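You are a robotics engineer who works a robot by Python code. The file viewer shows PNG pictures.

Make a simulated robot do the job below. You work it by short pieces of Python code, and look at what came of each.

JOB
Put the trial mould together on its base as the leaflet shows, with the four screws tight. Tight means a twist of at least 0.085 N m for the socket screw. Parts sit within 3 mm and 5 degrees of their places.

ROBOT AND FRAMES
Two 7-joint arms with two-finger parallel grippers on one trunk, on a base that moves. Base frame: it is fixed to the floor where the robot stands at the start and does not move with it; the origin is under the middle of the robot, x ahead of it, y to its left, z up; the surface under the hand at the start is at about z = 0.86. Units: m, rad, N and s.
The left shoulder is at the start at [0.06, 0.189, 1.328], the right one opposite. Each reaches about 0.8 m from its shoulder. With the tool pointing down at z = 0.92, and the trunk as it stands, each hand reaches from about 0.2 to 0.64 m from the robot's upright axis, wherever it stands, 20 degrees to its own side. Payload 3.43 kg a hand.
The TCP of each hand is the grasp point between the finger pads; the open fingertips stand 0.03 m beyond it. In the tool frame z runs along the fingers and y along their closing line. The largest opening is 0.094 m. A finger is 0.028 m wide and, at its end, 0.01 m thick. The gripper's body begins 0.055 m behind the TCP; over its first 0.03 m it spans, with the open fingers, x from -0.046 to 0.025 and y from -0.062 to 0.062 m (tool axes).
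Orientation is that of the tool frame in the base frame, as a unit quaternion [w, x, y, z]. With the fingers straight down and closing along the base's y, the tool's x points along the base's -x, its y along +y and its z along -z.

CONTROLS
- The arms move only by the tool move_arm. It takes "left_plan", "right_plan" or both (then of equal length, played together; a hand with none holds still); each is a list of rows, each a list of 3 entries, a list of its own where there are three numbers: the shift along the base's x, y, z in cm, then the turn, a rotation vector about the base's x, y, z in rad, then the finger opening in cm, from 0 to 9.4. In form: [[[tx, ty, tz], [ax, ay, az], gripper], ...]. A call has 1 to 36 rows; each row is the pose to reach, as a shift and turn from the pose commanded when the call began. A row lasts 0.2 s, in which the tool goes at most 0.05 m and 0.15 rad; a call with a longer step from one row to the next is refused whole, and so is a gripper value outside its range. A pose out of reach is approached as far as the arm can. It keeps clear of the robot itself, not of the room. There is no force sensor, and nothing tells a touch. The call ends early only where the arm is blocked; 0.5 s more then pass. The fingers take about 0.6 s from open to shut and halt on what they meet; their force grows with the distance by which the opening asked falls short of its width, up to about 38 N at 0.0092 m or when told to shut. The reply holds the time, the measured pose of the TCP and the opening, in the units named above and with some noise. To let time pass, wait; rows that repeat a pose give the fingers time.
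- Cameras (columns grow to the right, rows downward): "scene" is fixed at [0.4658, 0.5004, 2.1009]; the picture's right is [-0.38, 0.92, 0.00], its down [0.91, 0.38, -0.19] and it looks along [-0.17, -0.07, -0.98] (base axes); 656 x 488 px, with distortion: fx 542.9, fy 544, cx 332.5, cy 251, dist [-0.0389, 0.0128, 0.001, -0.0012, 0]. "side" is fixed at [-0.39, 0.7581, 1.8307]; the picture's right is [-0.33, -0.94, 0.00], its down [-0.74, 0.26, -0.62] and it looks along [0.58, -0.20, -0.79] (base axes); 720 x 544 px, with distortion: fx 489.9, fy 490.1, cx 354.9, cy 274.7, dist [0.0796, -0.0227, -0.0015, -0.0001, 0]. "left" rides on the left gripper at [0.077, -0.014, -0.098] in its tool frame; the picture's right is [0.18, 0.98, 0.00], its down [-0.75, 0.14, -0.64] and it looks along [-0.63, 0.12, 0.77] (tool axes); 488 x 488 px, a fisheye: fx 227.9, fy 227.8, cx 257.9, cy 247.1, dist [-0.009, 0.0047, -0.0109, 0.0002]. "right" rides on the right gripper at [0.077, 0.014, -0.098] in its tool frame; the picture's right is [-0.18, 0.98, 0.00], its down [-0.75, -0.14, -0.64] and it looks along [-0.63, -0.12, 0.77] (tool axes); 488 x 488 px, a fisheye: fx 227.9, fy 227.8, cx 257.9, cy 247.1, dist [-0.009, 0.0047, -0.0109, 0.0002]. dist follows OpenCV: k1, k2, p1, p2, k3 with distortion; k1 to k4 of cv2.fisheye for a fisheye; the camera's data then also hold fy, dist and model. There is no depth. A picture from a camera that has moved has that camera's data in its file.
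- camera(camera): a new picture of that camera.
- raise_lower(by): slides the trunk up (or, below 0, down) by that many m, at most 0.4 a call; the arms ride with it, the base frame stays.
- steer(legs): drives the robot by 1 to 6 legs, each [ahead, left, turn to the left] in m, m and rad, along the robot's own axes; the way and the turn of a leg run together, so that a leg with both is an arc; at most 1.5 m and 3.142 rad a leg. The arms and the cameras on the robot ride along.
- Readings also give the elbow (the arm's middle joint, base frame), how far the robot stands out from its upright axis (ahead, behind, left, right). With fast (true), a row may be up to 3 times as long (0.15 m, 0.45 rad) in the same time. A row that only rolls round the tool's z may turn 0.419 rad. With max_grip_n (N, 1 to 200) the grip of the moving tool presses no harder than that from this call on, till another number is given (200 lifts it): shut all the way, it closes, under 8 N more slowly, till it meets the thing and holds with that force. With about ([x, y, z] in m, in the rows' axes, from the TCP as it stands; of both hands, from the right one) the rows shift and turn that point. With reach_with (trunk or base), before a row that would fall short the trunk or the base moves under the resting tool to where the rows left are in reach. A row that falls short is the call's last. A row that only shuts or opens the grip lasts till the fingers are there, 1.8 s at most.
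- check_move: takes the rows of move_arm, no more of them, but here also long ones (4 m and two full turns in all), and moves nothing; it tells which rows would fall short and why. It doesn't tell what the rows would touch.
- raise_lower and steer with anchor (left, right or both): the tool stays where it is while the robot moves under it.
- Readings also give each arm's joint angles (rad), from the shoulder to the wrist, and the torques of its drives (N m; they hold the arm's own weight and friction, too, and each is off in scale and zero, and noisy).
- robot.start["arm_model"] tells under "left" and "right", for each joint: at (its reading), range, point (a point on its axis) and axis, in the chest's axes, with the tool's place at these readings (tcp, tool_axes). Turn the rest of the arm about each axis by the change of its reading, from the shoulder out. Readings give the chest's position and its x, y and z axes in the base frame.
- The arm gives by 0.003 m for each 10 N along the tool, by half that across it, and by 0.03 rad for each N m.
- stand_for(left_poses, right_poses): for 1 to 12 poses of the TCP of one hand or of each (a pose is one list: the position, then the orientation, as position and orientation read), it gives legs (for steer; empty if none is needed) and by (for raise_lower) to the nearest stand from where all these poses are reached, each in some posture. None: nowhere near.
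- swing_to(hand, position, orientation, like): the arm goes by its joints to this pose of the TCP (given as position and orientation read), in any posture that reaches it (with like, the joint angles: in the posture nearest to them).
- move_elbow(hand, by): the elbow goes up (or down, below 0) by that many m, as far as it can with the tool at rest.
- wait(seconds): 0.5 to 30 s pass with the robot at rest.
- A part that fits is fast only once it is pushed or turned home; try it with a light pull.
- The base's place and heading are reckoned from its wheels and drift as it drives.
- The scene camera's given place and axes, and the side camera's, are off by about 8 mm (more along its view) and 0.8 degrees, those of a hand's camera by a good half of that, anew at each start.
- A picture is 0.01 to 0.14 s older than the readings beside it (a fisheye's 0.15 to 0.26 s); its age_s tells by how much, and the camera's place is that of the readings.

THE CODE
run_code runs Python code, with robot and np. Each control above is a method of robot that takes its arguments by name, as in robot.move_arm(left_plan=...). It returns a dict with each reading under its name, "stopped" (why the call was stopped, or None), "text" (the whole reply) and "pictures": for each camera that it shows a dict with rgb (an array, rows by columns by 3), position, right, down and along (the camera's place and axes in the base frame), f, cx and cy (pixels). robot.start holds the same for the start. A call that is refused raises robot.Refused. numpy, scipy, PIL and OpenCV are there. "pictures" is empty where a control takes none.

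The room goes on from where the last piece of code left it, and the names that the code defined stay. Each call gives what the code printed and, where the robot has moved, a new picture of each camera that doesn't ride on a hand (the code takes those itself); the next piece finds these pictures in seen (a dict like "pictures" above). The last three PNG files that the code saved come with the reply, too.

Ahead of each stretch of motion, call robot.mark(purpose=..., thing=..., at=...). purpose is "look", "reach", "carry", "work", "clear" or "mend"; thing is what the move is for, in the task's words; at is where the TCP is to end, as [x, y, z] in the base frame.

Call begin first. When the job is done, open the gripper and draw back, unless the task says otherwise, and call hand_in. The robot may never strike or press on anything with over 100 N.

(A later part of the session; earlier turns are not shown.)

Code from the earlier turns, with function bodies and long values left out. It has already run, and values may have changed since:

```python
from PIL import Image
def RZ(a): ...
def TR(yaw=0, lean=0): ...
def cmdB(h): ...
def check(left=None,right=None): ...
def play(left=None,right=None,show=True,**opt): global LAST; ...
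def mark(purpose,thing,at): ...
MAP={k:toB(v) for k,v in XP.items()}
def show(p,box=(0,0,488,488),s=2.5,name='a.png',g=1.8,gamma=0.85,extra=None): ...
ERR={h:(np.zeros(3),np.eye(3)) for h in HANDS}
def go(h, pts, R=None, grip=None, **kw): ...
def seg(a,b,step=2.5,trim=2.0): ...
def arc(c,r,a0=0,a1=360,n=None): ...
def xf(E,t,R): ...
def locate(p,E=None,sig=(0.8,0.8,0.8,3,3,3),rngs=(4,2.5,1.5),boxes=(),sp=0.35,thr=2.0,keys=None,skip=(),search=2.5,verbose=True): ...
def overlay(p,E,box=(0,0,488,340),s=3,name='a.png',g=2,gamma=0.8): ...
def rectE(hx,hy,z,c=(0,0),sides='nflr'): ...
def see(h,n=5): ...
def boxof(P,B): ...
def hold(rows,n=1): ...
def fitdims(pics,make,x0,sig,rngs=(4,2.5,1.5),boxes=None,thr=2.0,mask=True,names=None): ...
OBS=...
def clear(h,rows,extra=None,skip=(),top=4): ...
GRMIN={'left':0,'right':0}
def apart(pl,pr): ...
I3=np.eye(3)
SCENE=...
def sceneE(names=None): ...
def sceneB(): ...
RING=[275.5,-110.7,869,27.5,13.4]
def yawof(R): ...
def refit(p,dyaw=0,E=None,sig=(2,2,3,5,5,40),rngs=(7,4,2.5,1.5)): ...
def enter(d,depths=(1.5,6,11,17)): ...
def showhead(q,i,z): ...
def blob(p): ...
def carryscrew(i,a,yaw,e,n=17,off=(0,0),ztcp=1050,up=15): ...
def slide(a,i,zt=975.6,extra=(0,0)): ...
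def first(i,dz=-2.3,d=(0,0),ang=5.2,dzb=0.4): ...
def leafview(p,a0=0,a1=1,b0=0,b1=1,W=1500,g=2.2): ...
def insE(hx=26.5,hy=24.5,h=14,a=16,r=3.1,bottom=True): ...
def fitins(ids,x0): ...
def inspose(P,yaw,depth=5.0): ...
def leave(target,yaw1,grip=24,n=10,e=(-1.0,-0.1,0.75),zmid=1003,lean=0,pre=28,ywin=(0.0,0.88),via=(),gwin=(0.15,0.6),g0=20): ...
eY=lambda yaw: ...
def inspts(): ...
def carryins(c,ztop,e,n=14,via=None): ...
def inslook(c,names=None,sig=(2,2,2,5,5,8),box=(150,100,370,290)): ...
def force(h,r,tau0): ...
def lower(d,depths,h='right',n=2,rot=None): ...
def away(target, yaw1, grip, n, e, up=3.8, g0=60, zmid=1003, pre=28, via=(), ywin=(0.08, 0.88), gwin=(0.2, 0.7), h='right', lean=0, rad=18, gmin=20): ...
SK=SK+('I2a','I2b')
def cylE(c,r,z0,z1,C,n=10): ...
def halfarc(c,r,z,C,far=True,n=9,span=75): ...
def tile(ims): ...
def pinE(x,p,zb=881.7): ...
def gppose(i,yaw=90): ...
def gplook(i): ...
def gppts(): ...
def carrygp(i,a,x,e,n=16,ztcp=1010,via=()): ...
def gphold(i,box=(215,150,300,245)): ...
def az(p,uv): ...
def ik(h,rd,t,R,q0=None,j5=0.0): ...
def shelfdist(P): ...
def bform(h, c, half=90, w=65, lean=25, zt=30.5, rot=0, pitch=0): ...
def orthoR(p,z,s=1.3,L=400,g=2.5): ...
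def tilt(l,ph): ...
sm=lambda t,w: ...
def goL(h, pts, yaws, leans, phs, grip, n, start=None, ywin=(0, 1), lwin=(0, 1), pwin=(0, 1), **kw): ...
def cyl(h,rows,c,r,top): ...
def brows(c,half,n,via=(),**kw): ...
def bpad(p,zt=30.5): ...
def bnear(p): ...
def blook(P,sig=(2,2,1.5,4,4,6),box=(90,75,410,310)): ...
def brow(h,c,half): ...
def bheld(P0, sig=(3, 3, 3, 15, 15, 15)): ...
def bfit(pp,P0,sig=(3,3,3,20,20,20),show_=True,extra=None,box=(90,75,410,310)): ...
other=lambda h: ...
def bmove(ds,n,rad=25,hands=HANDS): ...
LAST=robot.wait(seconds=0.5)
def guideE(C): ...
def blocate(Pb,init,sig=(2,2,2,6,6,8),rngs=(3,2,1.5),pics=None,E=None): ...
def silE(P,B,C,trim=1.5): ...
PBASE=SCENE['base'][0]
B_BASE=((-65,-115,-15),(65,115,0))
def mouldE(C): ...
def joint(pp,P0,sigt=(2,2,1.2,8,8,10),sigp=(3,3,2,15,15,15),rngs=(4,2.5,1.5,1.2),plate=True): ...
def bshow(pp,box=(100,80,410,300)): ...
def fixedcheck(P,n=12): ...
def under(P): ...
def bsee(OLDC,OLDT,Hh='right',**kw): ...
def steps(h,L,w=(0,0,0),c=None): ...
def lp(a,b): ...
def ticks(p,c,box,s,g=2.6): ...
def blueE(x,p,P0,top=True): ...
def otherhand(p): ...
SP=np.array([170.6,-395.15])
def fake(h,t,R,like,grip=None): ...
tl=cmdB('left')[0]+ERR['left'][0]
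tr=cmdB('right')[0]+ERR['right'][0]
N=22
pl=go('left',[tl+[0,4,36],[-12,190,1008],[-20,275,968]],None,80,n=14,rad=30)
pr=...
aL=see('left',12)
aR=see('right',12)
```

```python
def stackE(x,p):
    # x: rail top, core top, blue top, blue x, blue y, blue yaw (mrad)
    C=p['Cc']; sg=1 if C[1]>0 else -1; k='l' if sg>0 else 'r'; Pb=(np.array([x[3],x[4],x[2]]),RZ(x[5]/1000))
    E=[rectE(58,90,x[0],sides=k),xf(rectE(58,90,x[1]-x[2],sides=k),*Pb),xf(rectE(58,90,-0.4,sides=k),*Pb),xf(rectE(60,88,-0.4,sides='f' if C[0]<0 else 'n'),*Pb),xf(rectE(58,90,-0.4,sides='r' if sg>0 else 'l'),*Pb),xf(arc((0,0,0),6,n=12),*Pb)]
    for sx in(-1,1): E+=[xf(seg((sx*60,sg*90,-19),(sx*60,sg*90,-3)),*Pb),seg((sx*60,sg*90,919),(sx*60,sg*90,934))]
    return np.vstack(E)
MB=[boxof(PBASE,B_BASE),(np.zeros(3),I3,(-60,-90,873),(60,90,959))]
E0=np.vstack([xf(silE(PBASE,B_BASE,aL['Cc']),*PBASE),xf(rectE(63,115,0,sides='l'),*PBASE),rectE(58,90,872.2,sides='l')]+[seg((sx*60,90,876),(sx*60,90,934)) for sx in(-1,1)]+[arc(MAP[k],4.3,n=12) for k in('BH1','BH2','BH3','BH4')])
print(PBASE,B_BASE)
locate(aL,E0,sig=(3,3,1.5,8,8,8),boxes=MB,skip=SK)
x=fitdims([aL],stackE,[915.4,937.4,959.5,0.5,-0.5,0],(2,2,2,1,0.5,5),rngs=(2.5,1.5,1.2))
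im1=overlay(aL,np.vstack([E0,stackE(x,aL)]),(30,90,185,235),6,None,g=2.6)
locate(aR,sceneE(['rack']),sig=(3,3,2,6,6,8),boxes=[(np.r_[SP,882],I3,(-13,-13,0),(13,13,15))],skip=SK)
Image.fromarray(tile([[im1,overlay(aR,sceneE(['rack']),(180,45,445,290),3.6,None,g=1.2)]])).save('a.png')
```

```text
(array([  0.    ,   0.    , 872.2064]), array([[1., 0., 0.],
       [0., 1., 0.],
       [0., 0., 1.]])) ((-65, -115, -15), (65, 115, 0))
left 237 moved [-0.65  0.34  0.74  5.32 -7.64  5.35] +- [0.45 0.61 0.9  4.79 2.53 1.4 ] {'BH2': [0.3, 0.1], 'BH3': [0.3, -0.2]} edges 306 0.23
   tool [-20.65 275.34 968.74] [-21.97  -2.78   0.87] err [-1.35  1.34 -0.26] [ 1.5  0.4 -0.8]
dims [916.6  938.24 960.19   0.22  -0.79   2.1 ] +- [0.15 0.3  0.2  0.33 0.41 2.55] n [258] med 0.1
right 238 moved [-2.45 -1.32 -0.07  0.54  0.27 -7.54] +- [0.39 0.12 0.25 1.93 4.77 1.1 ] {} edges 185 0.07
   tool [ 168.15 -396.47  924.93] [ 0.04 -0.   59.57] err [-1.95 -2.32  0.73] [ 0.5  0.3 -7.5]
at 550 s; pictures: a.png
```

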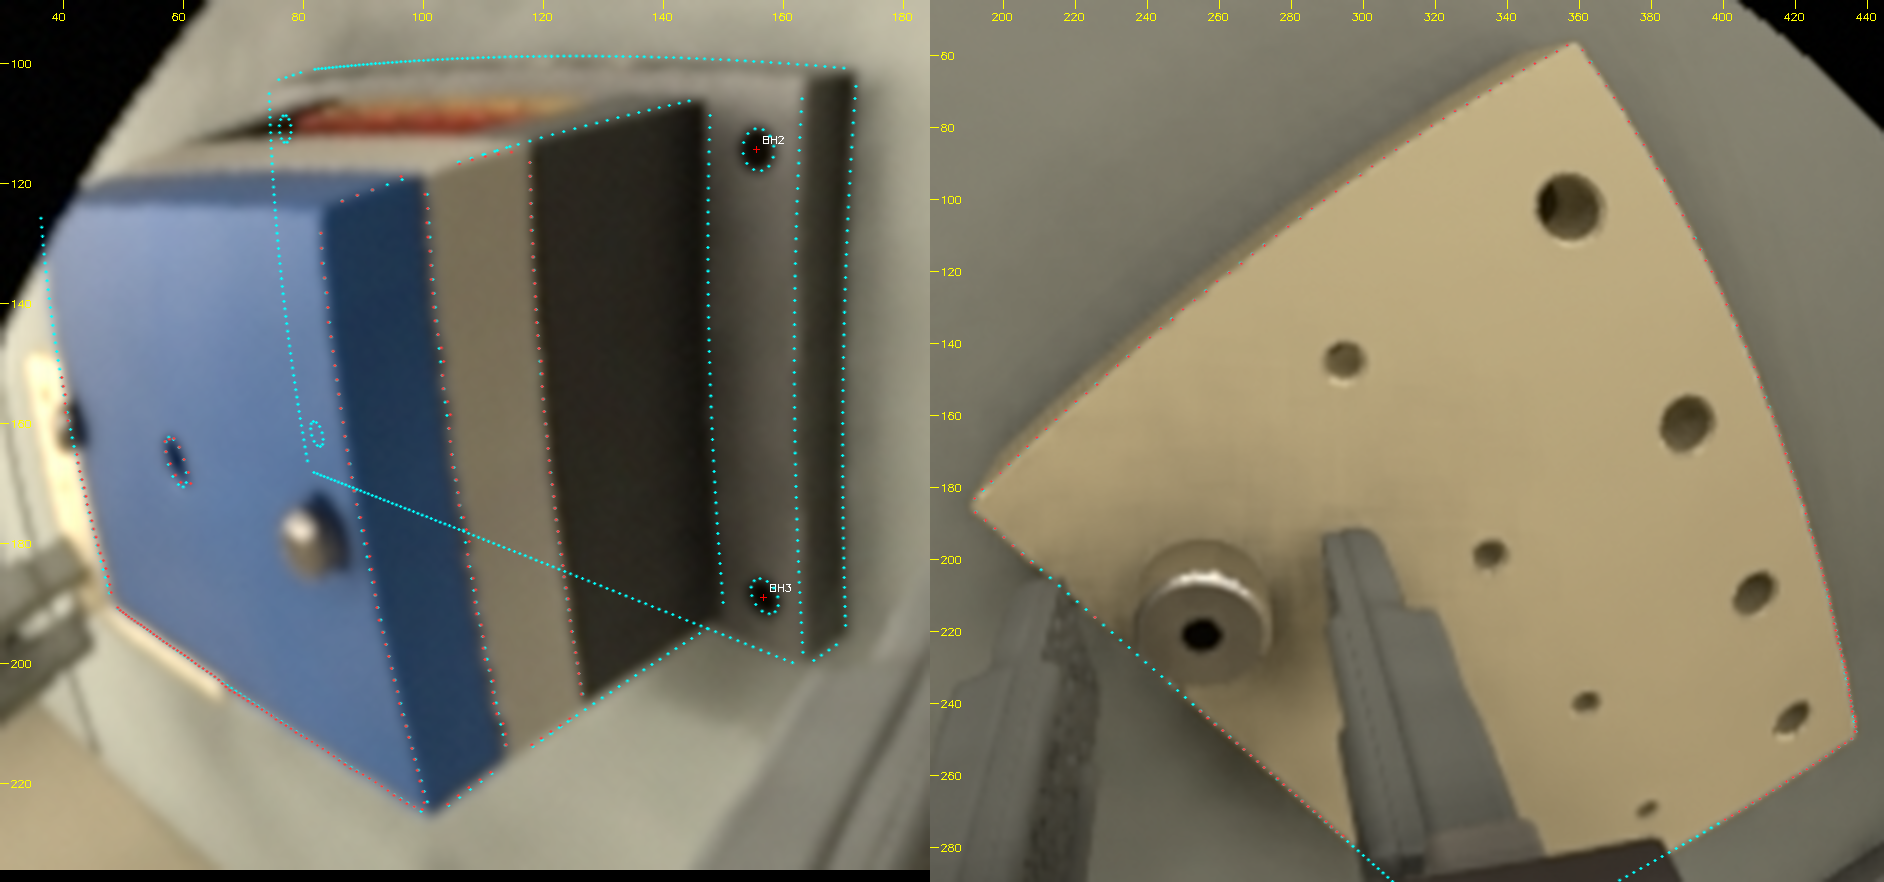

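```python
ZB=959.7
def spE(x,p,zb=881.7):
    c=x[:2]; return np.vstack([cylE(c,x[2],zb+2,x[3]-2,p['Cc'],5),halfarc(c,x[2]-0.3,x[3]-0.4,p['Cc'],True,14,70),halfarc(c,x[2]-0.2,zb+0.3,p['Cc'],False,14,70),arc((*c,x[3]),x[4],n=16)])
xs=fitdims([aR],spE,[*SP,12.1,896,3.4],(1.5,1.5,0.4,0.5,0.5),rngs=(2.5,1.5,1.2))
Image.fromarray(overlay(aR,spE(xs,aR),(225,180,300,250),14,None,g=1.8)).save('a.png')
t,R=aR['tool']; print('in hand',((np.r_[xs[:2],xs[3]]-t)@R).round(2))
```

```text
dims [ 170.01 -395.02   12.79  896.31    3.62] +- [0.17 0.17 0.14 0.37 0.13] n [53] med 0.18
in hand [-2.18 -0.89 28.62]
at 550 s; pictures: a.png
```

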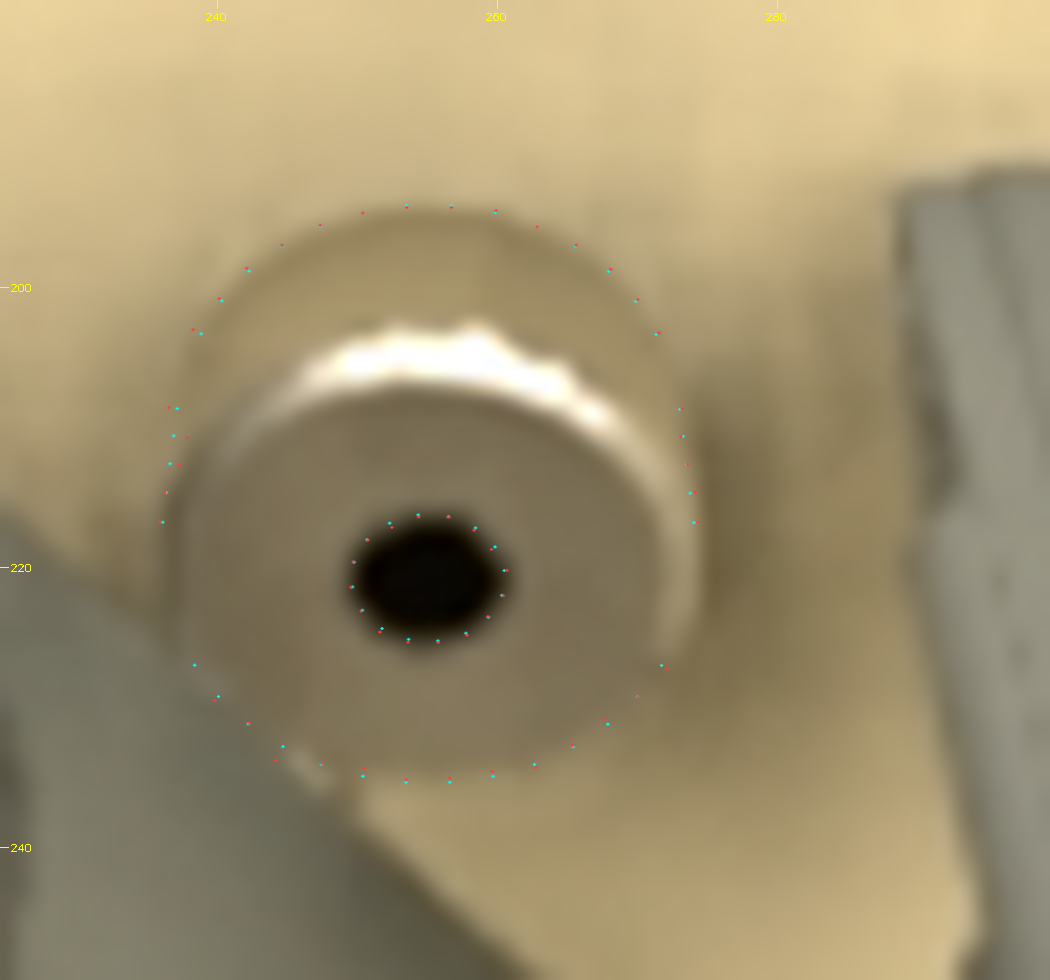

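```python
t,R=cmdB('right'); tt,RR=aR['tool']; d=np.r_[xs[:2],917.8]-TR(60)@[0,-0.6,0]-tt; print('shift',d.round(2))
r1=[(t+d*0.7,R,37),(t+d,R,33),(t+d,R,0)]
OBS.pop('sprue'); GRMIN['right']=25; e0=ERR['right'][0].copy(); ERR['right']=(np.array([-1.3,0.6,0.8]),ERR['right'][1]); s=t+d+ERR['right'][0]; end=np.r_[0.3,-0.6,1023.5]-TR(60)@[0,-0.6,0]
r2=go('right',[s+[0,0,70],[95,-235,1045],end+[0,0,20],end],None,0,n=17,start=r1[-1],rad=28)
SPP=np.array([[r_*np.cos(a),r_*np.sin(a)-0.6,z] for r_,z in((13,22),(13,36),(6,48),(6,60)) for a in np.linspace(0,6.28,12)])
clear('right',r2,SPP,skip=('rack','table'),top=5); apart([cmdB('left')+(80,)],r2); check(right=r1+r2); print([x[0].round().tolist() for x in r2])
mark('reach','sprue bush',t+d); r=play(right=r1)
if 0.021<r['right_gripper_width']<0.028 and not r['stopped']:
    mark('carry','sprue bush',end); r=play(right=hold(r2,2))
    aL=see('left',8); aR=see('right',8)
    Image.fromarray(tile([[show(aL,(10,90,200,260),5,None,g=2.4),show(aR,(110,60,410,310),3.4,None,g=2.2)]])).save('a.png')
```

```text
shift [ 1.35  1.74 -7.13]
right 17 rows; nearest: [('blue', (3.5, 16)), ('ins1', (19.5, 16)), ('ins2', (19.5, 16)), ('g1', (22.6, 12)), ('core', (26.5, 16))]
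hands apart 194.8 16
every row is in reach
[[171.0, -392.0, 919.0], [171.0, -392.0, 928.0], [171.0, -392.0, 949.0], [168.0, -385.0, 979.0], [153.0, -354.0, 1001.0], [136.0, -318.0, 1014.0], [118.0, -281.0, 1028.0], [101.0, -244.0, 1040.0], [84.0, -205.0, 1044.0], [68.0, -166.0, 1044.0], [52.0, -127.0, 1044.0], [36.0, -87.0, 1043.0], [21.0, -50.0, 1043.0], [9.0, -20.0, 1040.0], [2.0, -3.0, 1032.0], [1.0, -1.0, 1024.0], [1.0, -1.0, 1023.0]]
right B [ 172.4 -392.   917.9] err [1.  0.4 0.8] rot [ 0.07  0.14 -0.24] grip 24.5 q [ 0.69  1.06  0.5   1.51  0.02  0.07 -1.22] tau [-0.94, -11.53, -5.47, -0.14, -0.26, 0.28, 0.0]
t 550.7 stopped None chest z 1.3458
right B [  -0.3   -0.9 1023.2] err [-1.3  0.   0.5] rot [-0.04  0.11 -0.16] grip 24.5 q [-0.56  0.82  0.36  1.72  0.01  0.25  0.03] tau [-0.22, -12.31, -8.52, -2.35, -0.26, -0.03, -0.07]
t 555.3 stopped None chest z 1.3437
at 555 s; pictures: scene, side, a.png
```

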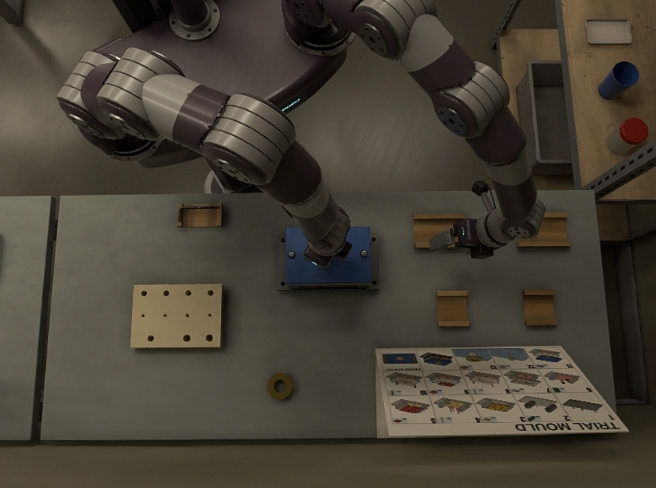

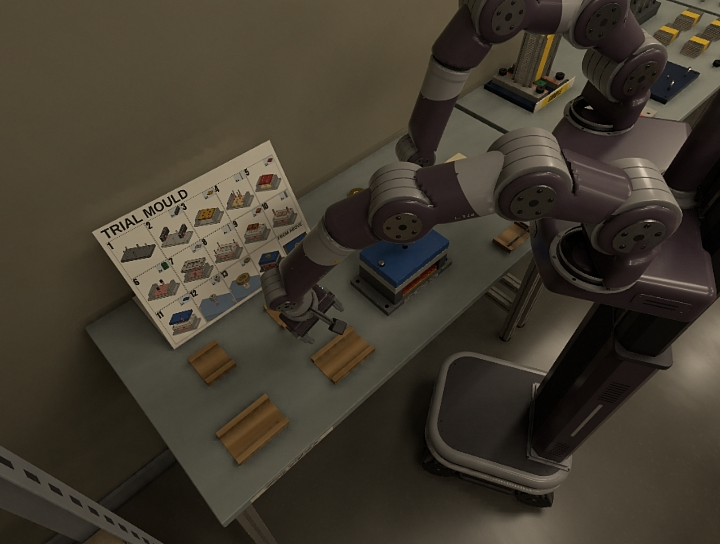

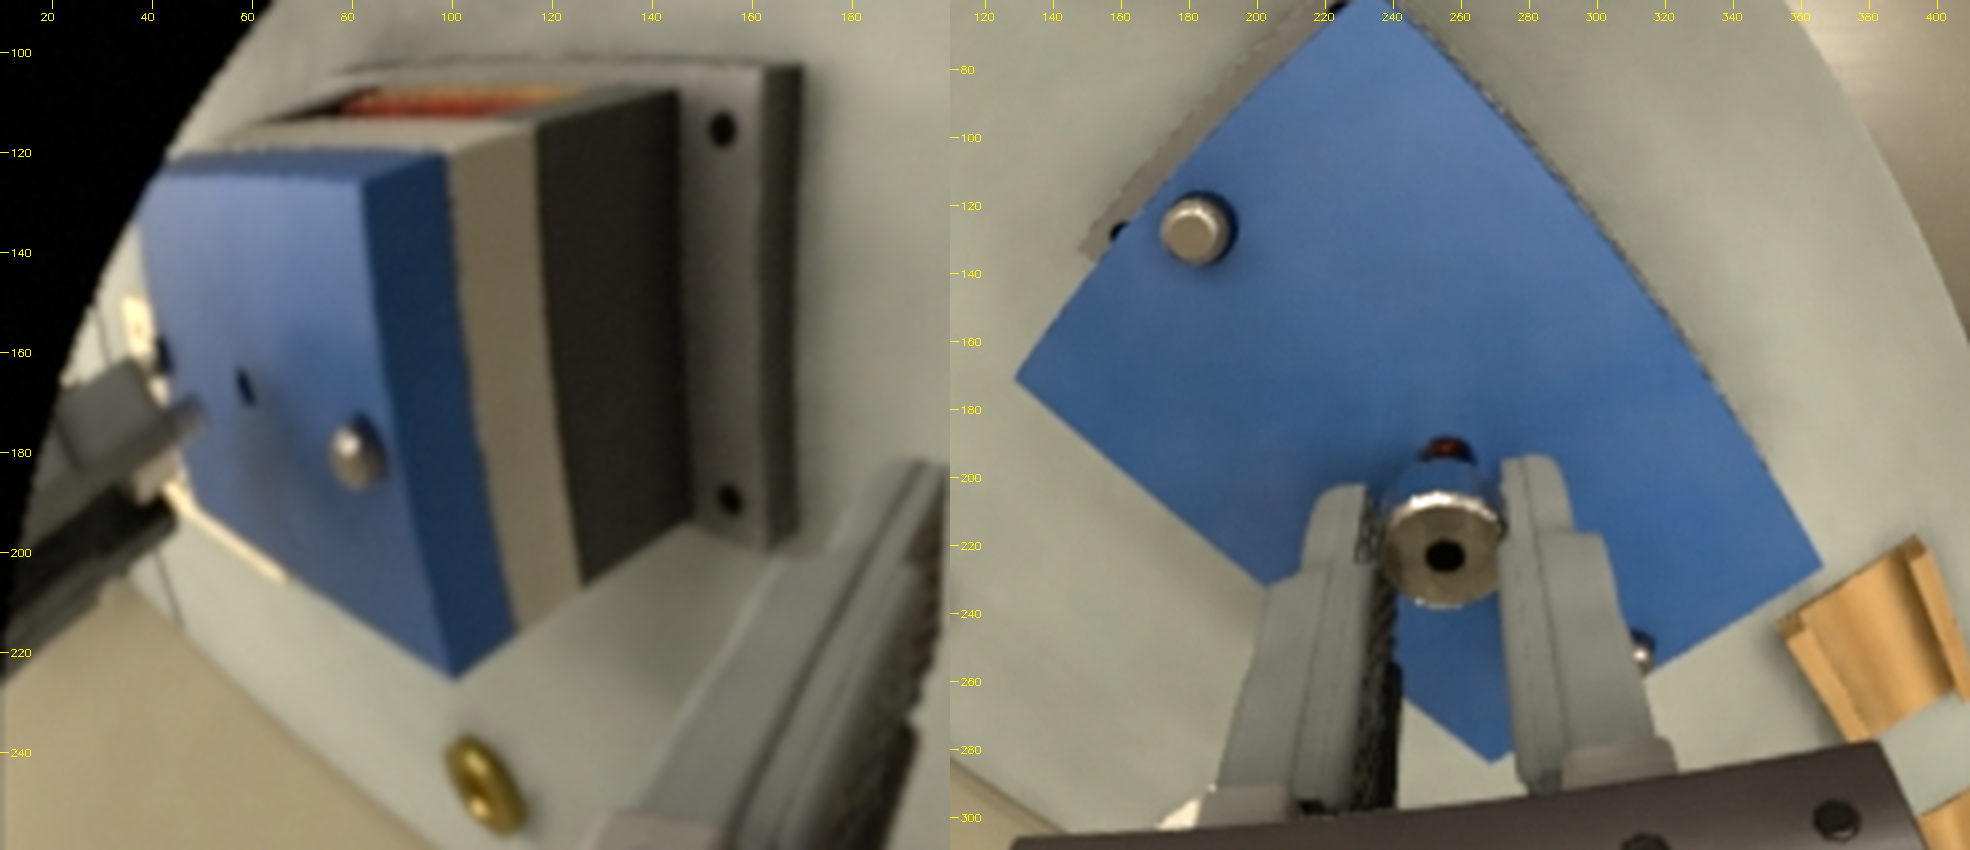

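```python
PBL=(np.array([0.3,-0.6,ZB]),RZ(0.002)); B_B=((-60,-90,-22),(60,90,0)); EBL=np.vstack([rectE(60,90,-0.4)])
SCENE['blue']=(PBL,EBL,B_B); NM2=['blue','base']
def sphold(a,box=(225,175,290,245)):
    t,R=a['tool']; hb=[(t+R@[0,-0.6,0],R,(-13.5,-13.5,20),(13.5,13.5,37))]
    E=np.vstack([sceneE(NM2),xf(arc((0,0,0),6,n=24),*PBL)]); locate(a,E,sig=(2,2,1.0,4,4,6),boxes=sceneB()+hb,skip=SK); t,R=a['tool']; im=overlay(a,E,(110,50,410,310),3.2,None,g=2.2)
    def mk(x,p):
        C=R.T@(p['Cc']-t); c=x[:2]
        return xf(np.vstack([halfarc(c,x[2]-0.3,x[3]+0.4,C,True,14,60),halfarc(c,x[2]-0.2,x[3]+14.3,C,False,12,50),arc((*c,x[3]),3.62,n=16)]),t,R)
    x=fitdims([a],mk,[0,-0.6,12.8,21.5],(1.5,0.7,0.15,0.25),rngs=(2.5,1.5,1.2),mask=False)
    print('axis at plate',(t+R@[x[0],x[1],48]).round(2),'hole',PBL[0])
    Image.fromarray(tile([[im,overlay(a,np.vstack([mk(x,a),xf(arc((0,0,0),6,n=24),*PBL)]),box,12,None,g=2.4)]])).save('a.png'); return x
xh=sphold(aR)
```

```text
right 240 moved [-0.42 -1.2  -0.04 -0.32  1.67 -0.16] +- [0.17 0.16 0.13 1.43 1.53 1.04] {} edges 330 0.22
   tool [  -0.64   -1.5  1023.46] [ 0.07  0.09 59.56] err [-1.72 -0.6   0.76] [ 0.2  1.9 -7.7]
dims [ 0.83 -0.27 12.88 21.48] +- [0.2  0.15 0.11 0.24] n [40] med 0.25
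axis at plate [ -0.92  -2.34 975.46] hole [  0.3  -0.6 959.7]
at 555 s; pictures: a.png
```

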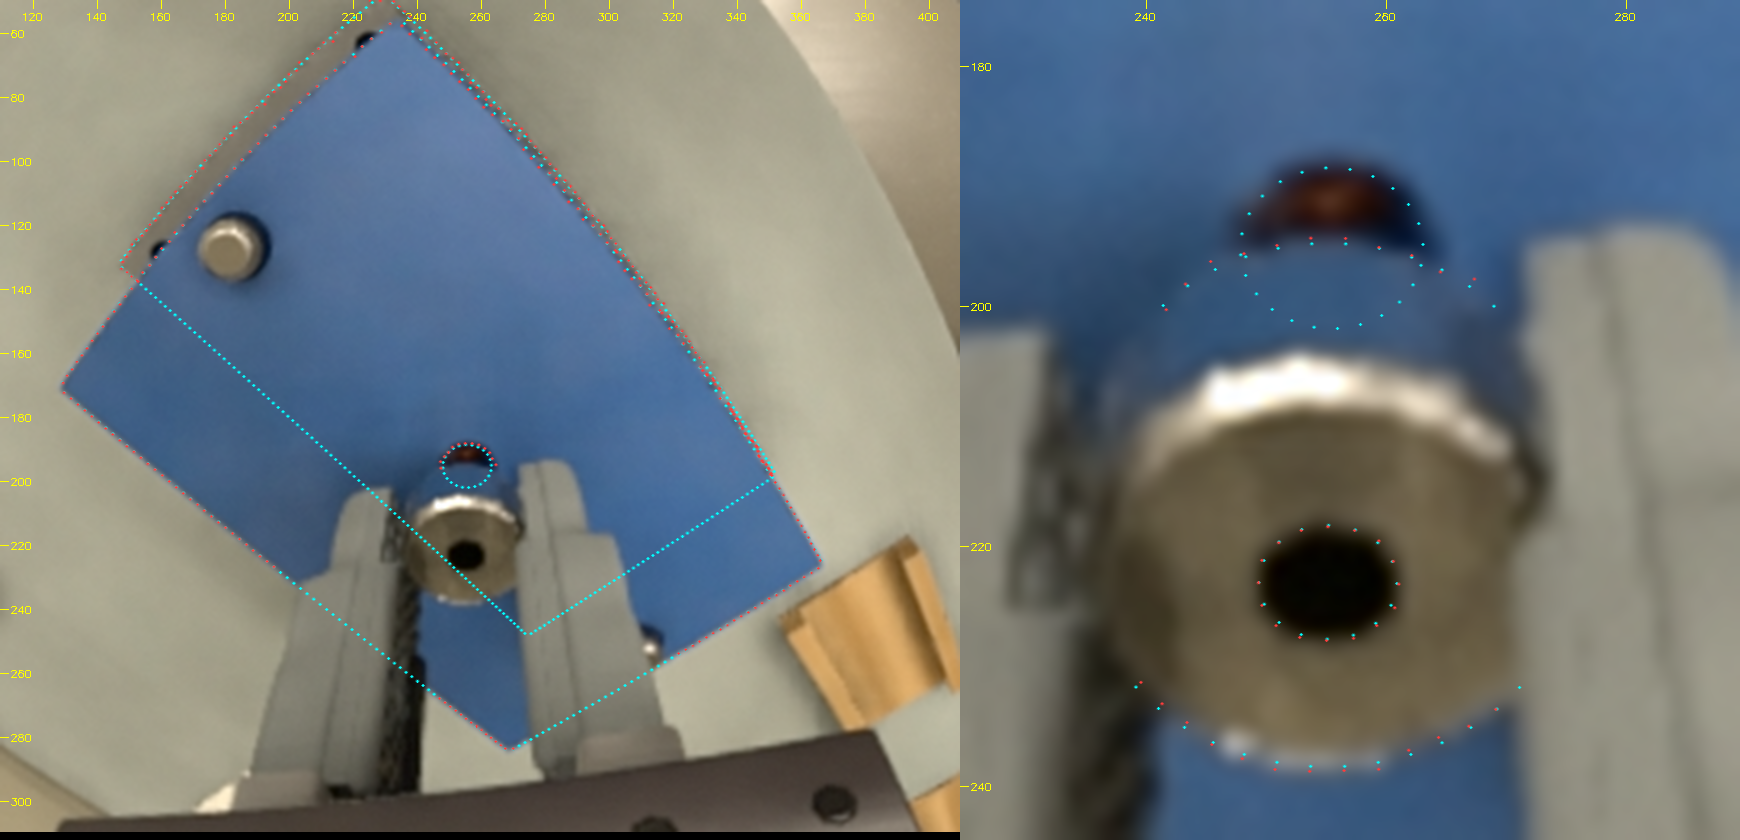

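```python
EL=np.vstack([E0,stackE([916.4,937.9,ZB,0.3,-0.6,2],aL)]); t,R=aR['tool']
locate(aL,EL,sig=(3,3,1.5,8,8,8),boxes=[boxof(PBASE,B_BASE),(np.zeros(3),I3,(-58,-88,873),(58,88,957)),(t,R,(-17,-30,-60),(17,30,37))],skip=SK)
aL['edgepts']=[]
Es=np.vstack([xf(arc((xh[0],xh[1],z),r_,n=14),t,R) for z,r_ in((36,12.8),(46,5.5),(51,5.5))]+[xf(arc((0,0,0),6.5,n=14),*PBL)])
Image.fromarray(tile([[overlay(aL,Es,(25,155,75,195),19,None,g=2.6),show(aL,(25,155,75,195),19,None,g=2.6)]])).save('a.png')
```

```text
left 239 moved [-1.32  2.16 -1.24 -2.73 -1.13 -0.26] +- [0.36 0.2  0.33 1.42 1.73 1.24] {'BH2': [0.2, -0.0], 'BH3': [0.1, -0.1]} edges 550 0.17
   tool [-21.97 277.5  967.5 ] [-22.13  -2.84   0.85] err [-2.67  3.5  -1.5 ] [-1.2 -0.8 -1. ]
at 555 s; pictures: a.png
```

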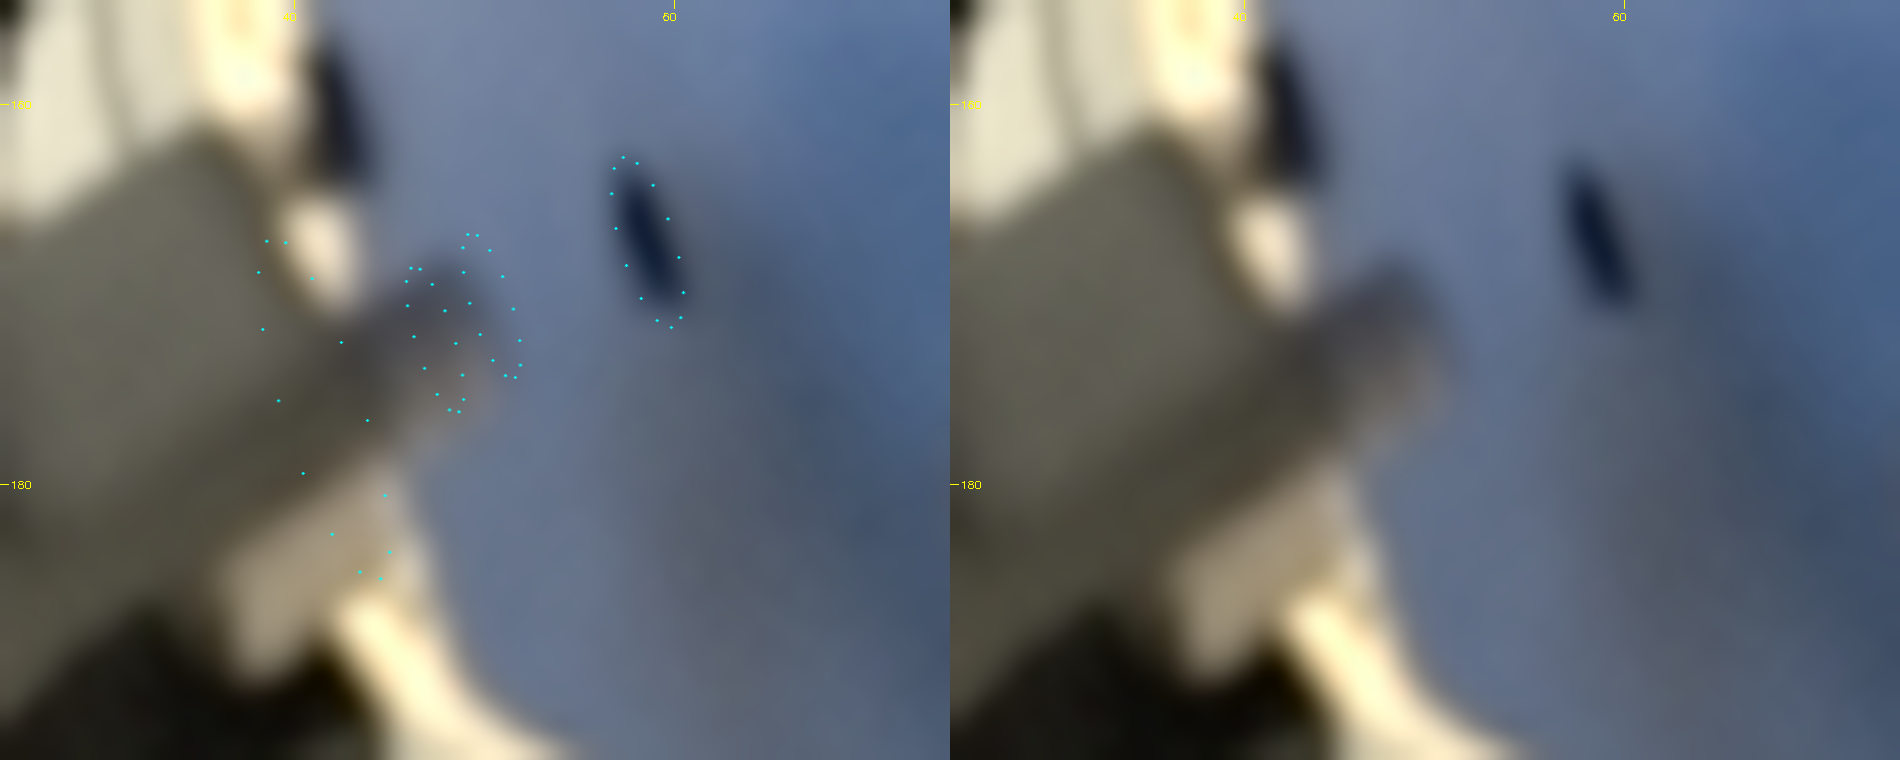

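```python
mark('carry','sprue bush',[0.3,-0.6,996]); r=lower((1.2,1.75),(4,10.5))
aR=see('right',8); xh=sphold(aR)
```

```text
right B [   2.3    1.8 1013. ] err [0.  1.  0.8] rot [-0.04  0.11 -0.16] grip 24.5 q [-0.55  0.85  0.36  1.69  0.01  0.24  0.03] tau [-0.63, -13.34, -8.15, -1.94, -0.2, -0.14, -0.02]
t 556.2 stopped None chest z 1.3437
force [-1.7 -1.   3.3]
right 241 moved [ 1.39 -0.46 -0.46 -1.37  5.31  0.63] +- [0.12 0.15 0.12 1.41 1.19 0.83] {} edges 325 0.17
   tool [   1.95   -0.21 1012.5 ] [ 0.16  0.41 59.59] err [-0.33 -1.06  0.3 ] [-1.2  7.2 -7.1]
dims [ 0.81 -0.3  12.86 21.48] +- [0.2  0.15 0.1  0.24] n [41] med 0.24
axis at plate [  1.44  -1.11 964.51] hole [  0.3  -0.6 959.7]
at 556 s; pictures: scene, side, a.png
```

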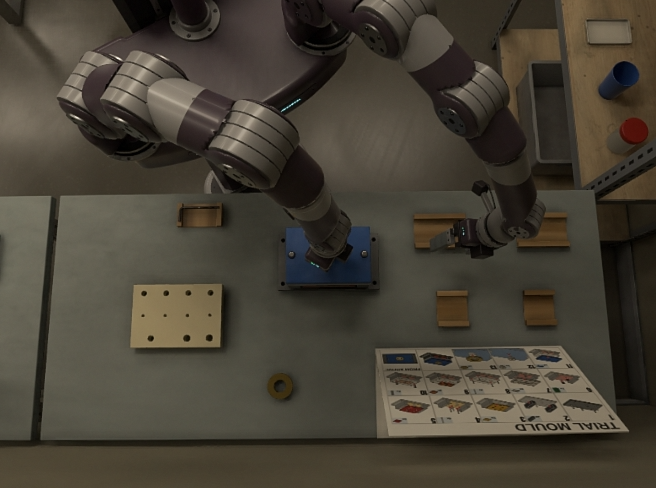

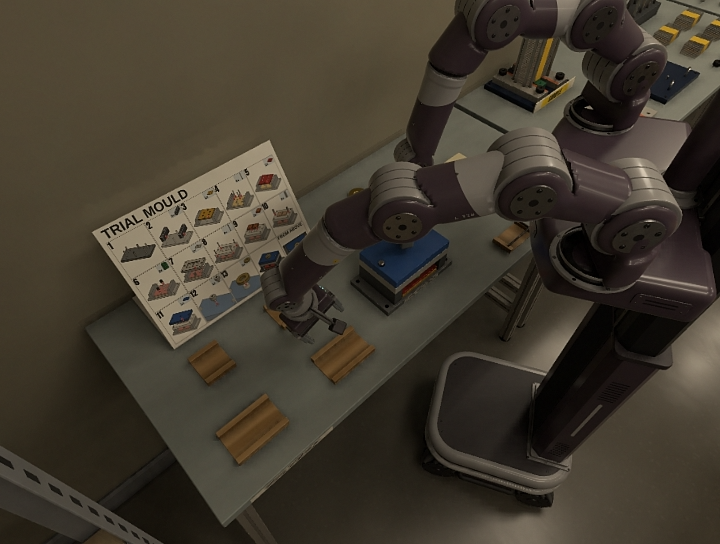

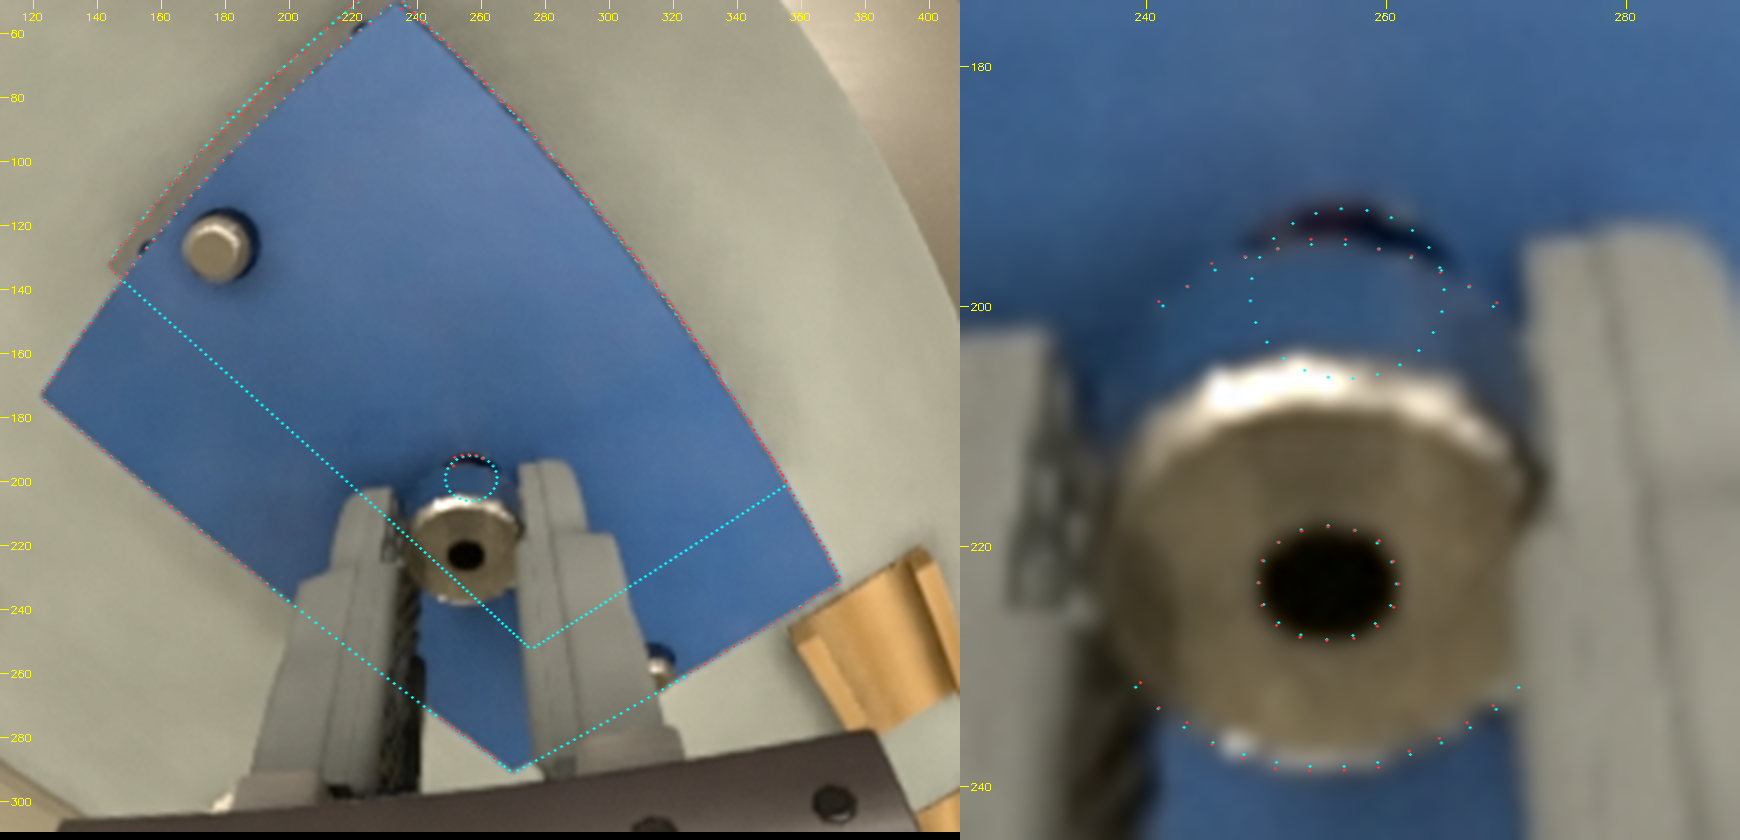

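```python
tau0=np.array(LAST['right_joint torques']); r=lower((-1.0,0.45),(1,8),n=1)
f=force('right',r,tau0)
if f[2]>-6:
    mark('work','sprue bush',[0.3,-0.6,996]); r=lower((0,0),(7,11.8)); print('total',force('right',r,tau0))
aR=see('right',8); xh=sphold(aR); print('head top',(aR['tool'][0]+aR['tool'][1]@[xh[0],xh[1],xh[3]]).round(2))
```

```text
right B [   1.4    1.8 1005.6] err [0.1 0.5 1.4] rot [-0.04  0.11 -0.16] grip 24.5 q [-0.56  0.87  0.36  1.68  0.01  0.23  0.03] tau [-0.21, -12.86, -7.82, -1.78, -0.21, -0.12, 0.0]
t 557.2 stopped None chest z 1.3437
force [ 0.9 -0.6 -1.2]
right B [  0.9   2.1 996.4] err [-0.4  0.8  4. ] rot [ 0.22  0.07 -0.24] grip 24.5 q [-0.56  0.9   0.37  1.66  0.02  0.22  0.02] tau [-1.19, -10.29, -5.92, -1.1, -0.15, -0.1, -0.04]
t 558.0 stopped None chest z 1.3441
force [-2.4  1.  -6.7]
total [-1.4  0.4 -7.9]
right 242 moved [-0.16  0.13  3.12  2.    2.26  1.04] +- [0.1  0.13 0.11 1.37 1.16 0.83] {} edges 315 0.22
   tool [  0.79   0.37 995.82] [ 0.33  0.47 59.65] err [-0.49 -0.93  3.42] [ 0.8  9.5 -6. ]
dims [ 0.65 -0.37 12.78 21.51] +- [0.19 0.15 0.1  0.24] n [42] med 0.14
axis at plate [  0.32  -0.34 947.82] hole [  0.3  -0.6 959.7]
head top [  0.57  -0.36 974.31]
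at 558 s; pictures: scene, side, a.png
```

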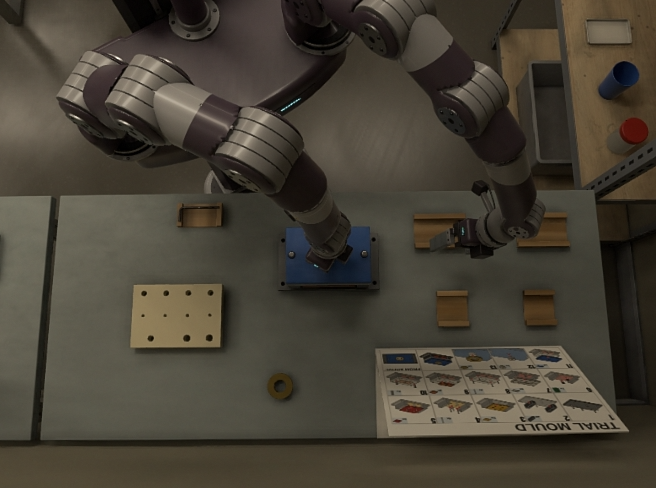

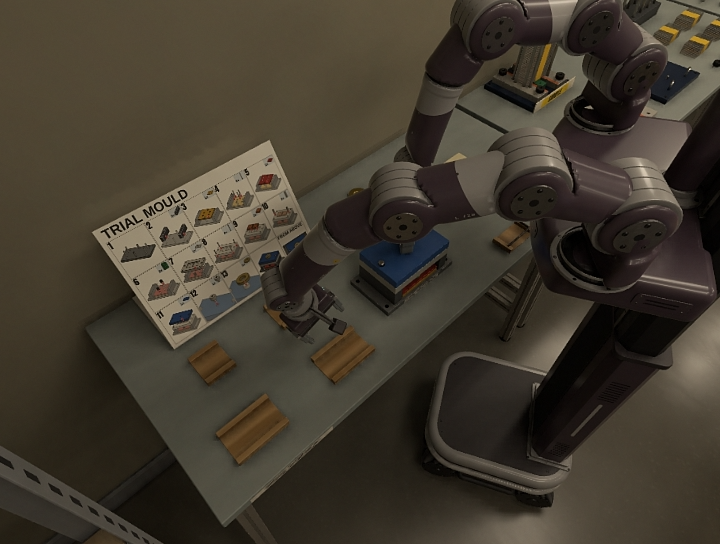

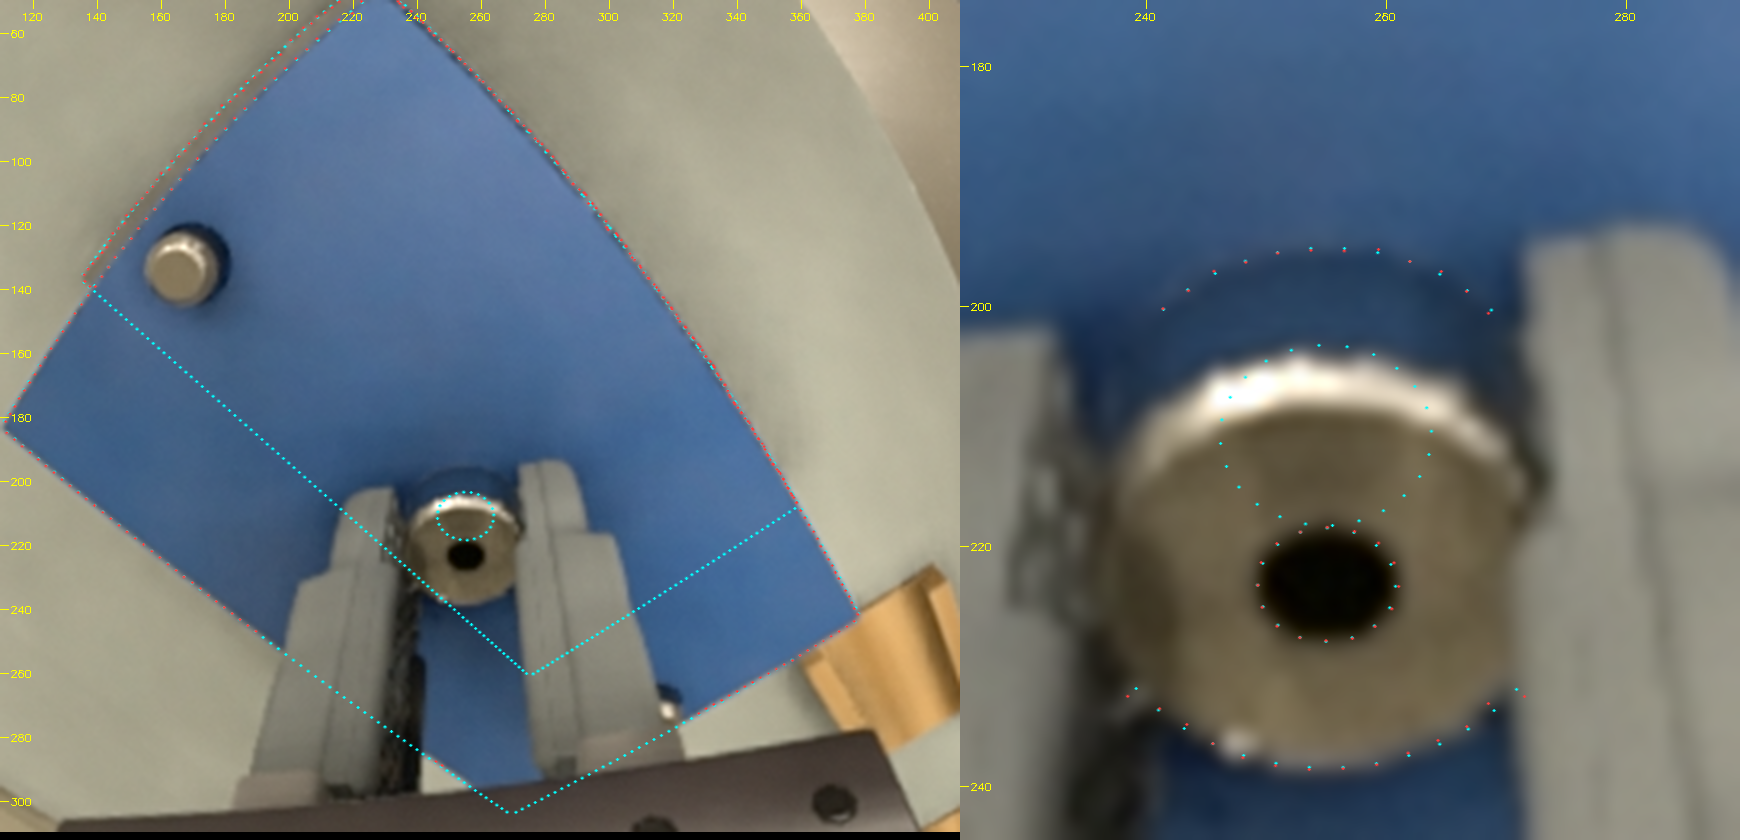

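```python
OBS['sprue']=((-13,-13.6,960),(13.3,12.4,974.3)); RC=np.array(RING[:2])
tgt=np.r_[RC,901]-TR(60)@[0,-0.6,0]
rows=away(tgt,60,78,18,(-1,-1.5,0.5),up=2.8,g0=40,zmid=1032,pre=45,via=[[150,-60,1025]],gwin=(0.25,0.65),rad=30,gmin=40)
print([x[0].round().tolist() for x in rows])
```

```text
max step 29.7 0.0
right 18 rows; nearest: [('blue', (-0.3, 0)), ('ring', (0.3, 16)), ('sprue', (1.1, 2)), ('table', (8.5, 17)), ('ins1', (15.7, 0))]
every row is in reach
[[1.0, 1.0, 995.0], [1.0, 1.0, 995.0], [1.0, 1.0, 996.0], [1.0, 1.0, 1002.0], [5.0, -0.0, 1015.0], [21.0, -7.0, 1026.0], [46.0, -17.0, 1029.0], [74.0, -28.0, 1028.0], [101.0, -39.0, 1027.0], [129.0, -50.0, 1025.0], [156.0, -60.0, 1017.0], [181.0, -70.0, 1005.0], [205.0, -80.0, 991.0], [228.0, -90.0, 976.0], [251.0, -99.0, 959.0], [268.0, -106.0, 939.0], [276.0, -109.0, 920.0], [276.0, -109.0, 907.0], [276.0, -109.0, 901.0], [276.0, -109.0, 900.0]]
at 558 s; pictures: scene, side
```

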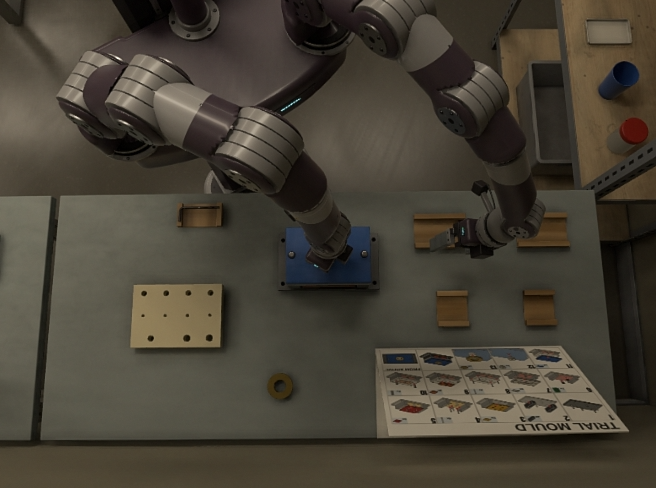

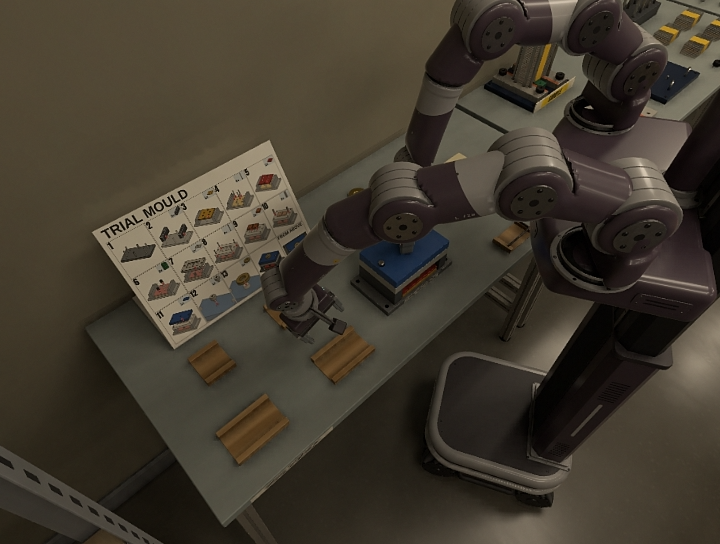

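```python
mark('reach','brass ring',tgt); r=play(right=hold(rows,2))
aL=see('left',8); aR=see('right',8)
Image.fromarray(tile([[show(aL,(10,90,200,260),5,None,g=2.4),show(aR,s=2,name=None,g=1.8)]])).save('a.png')
```

```text
right B [ 276.5 -106.9  900.7] err [0.5 2.  0.2] rot [-0.14  0.07 -0.16] grip 78.5 q [ 0.06  1.54  0.1   0.87  0.    0.64 -0.58] tau [0.01, -15.94, -10.0, -3.98, -0.19, -0.05, -0.07]
t 563.5 stopped None chest z 1.3443
at 563 s; pictures: scene, side, a.png
```

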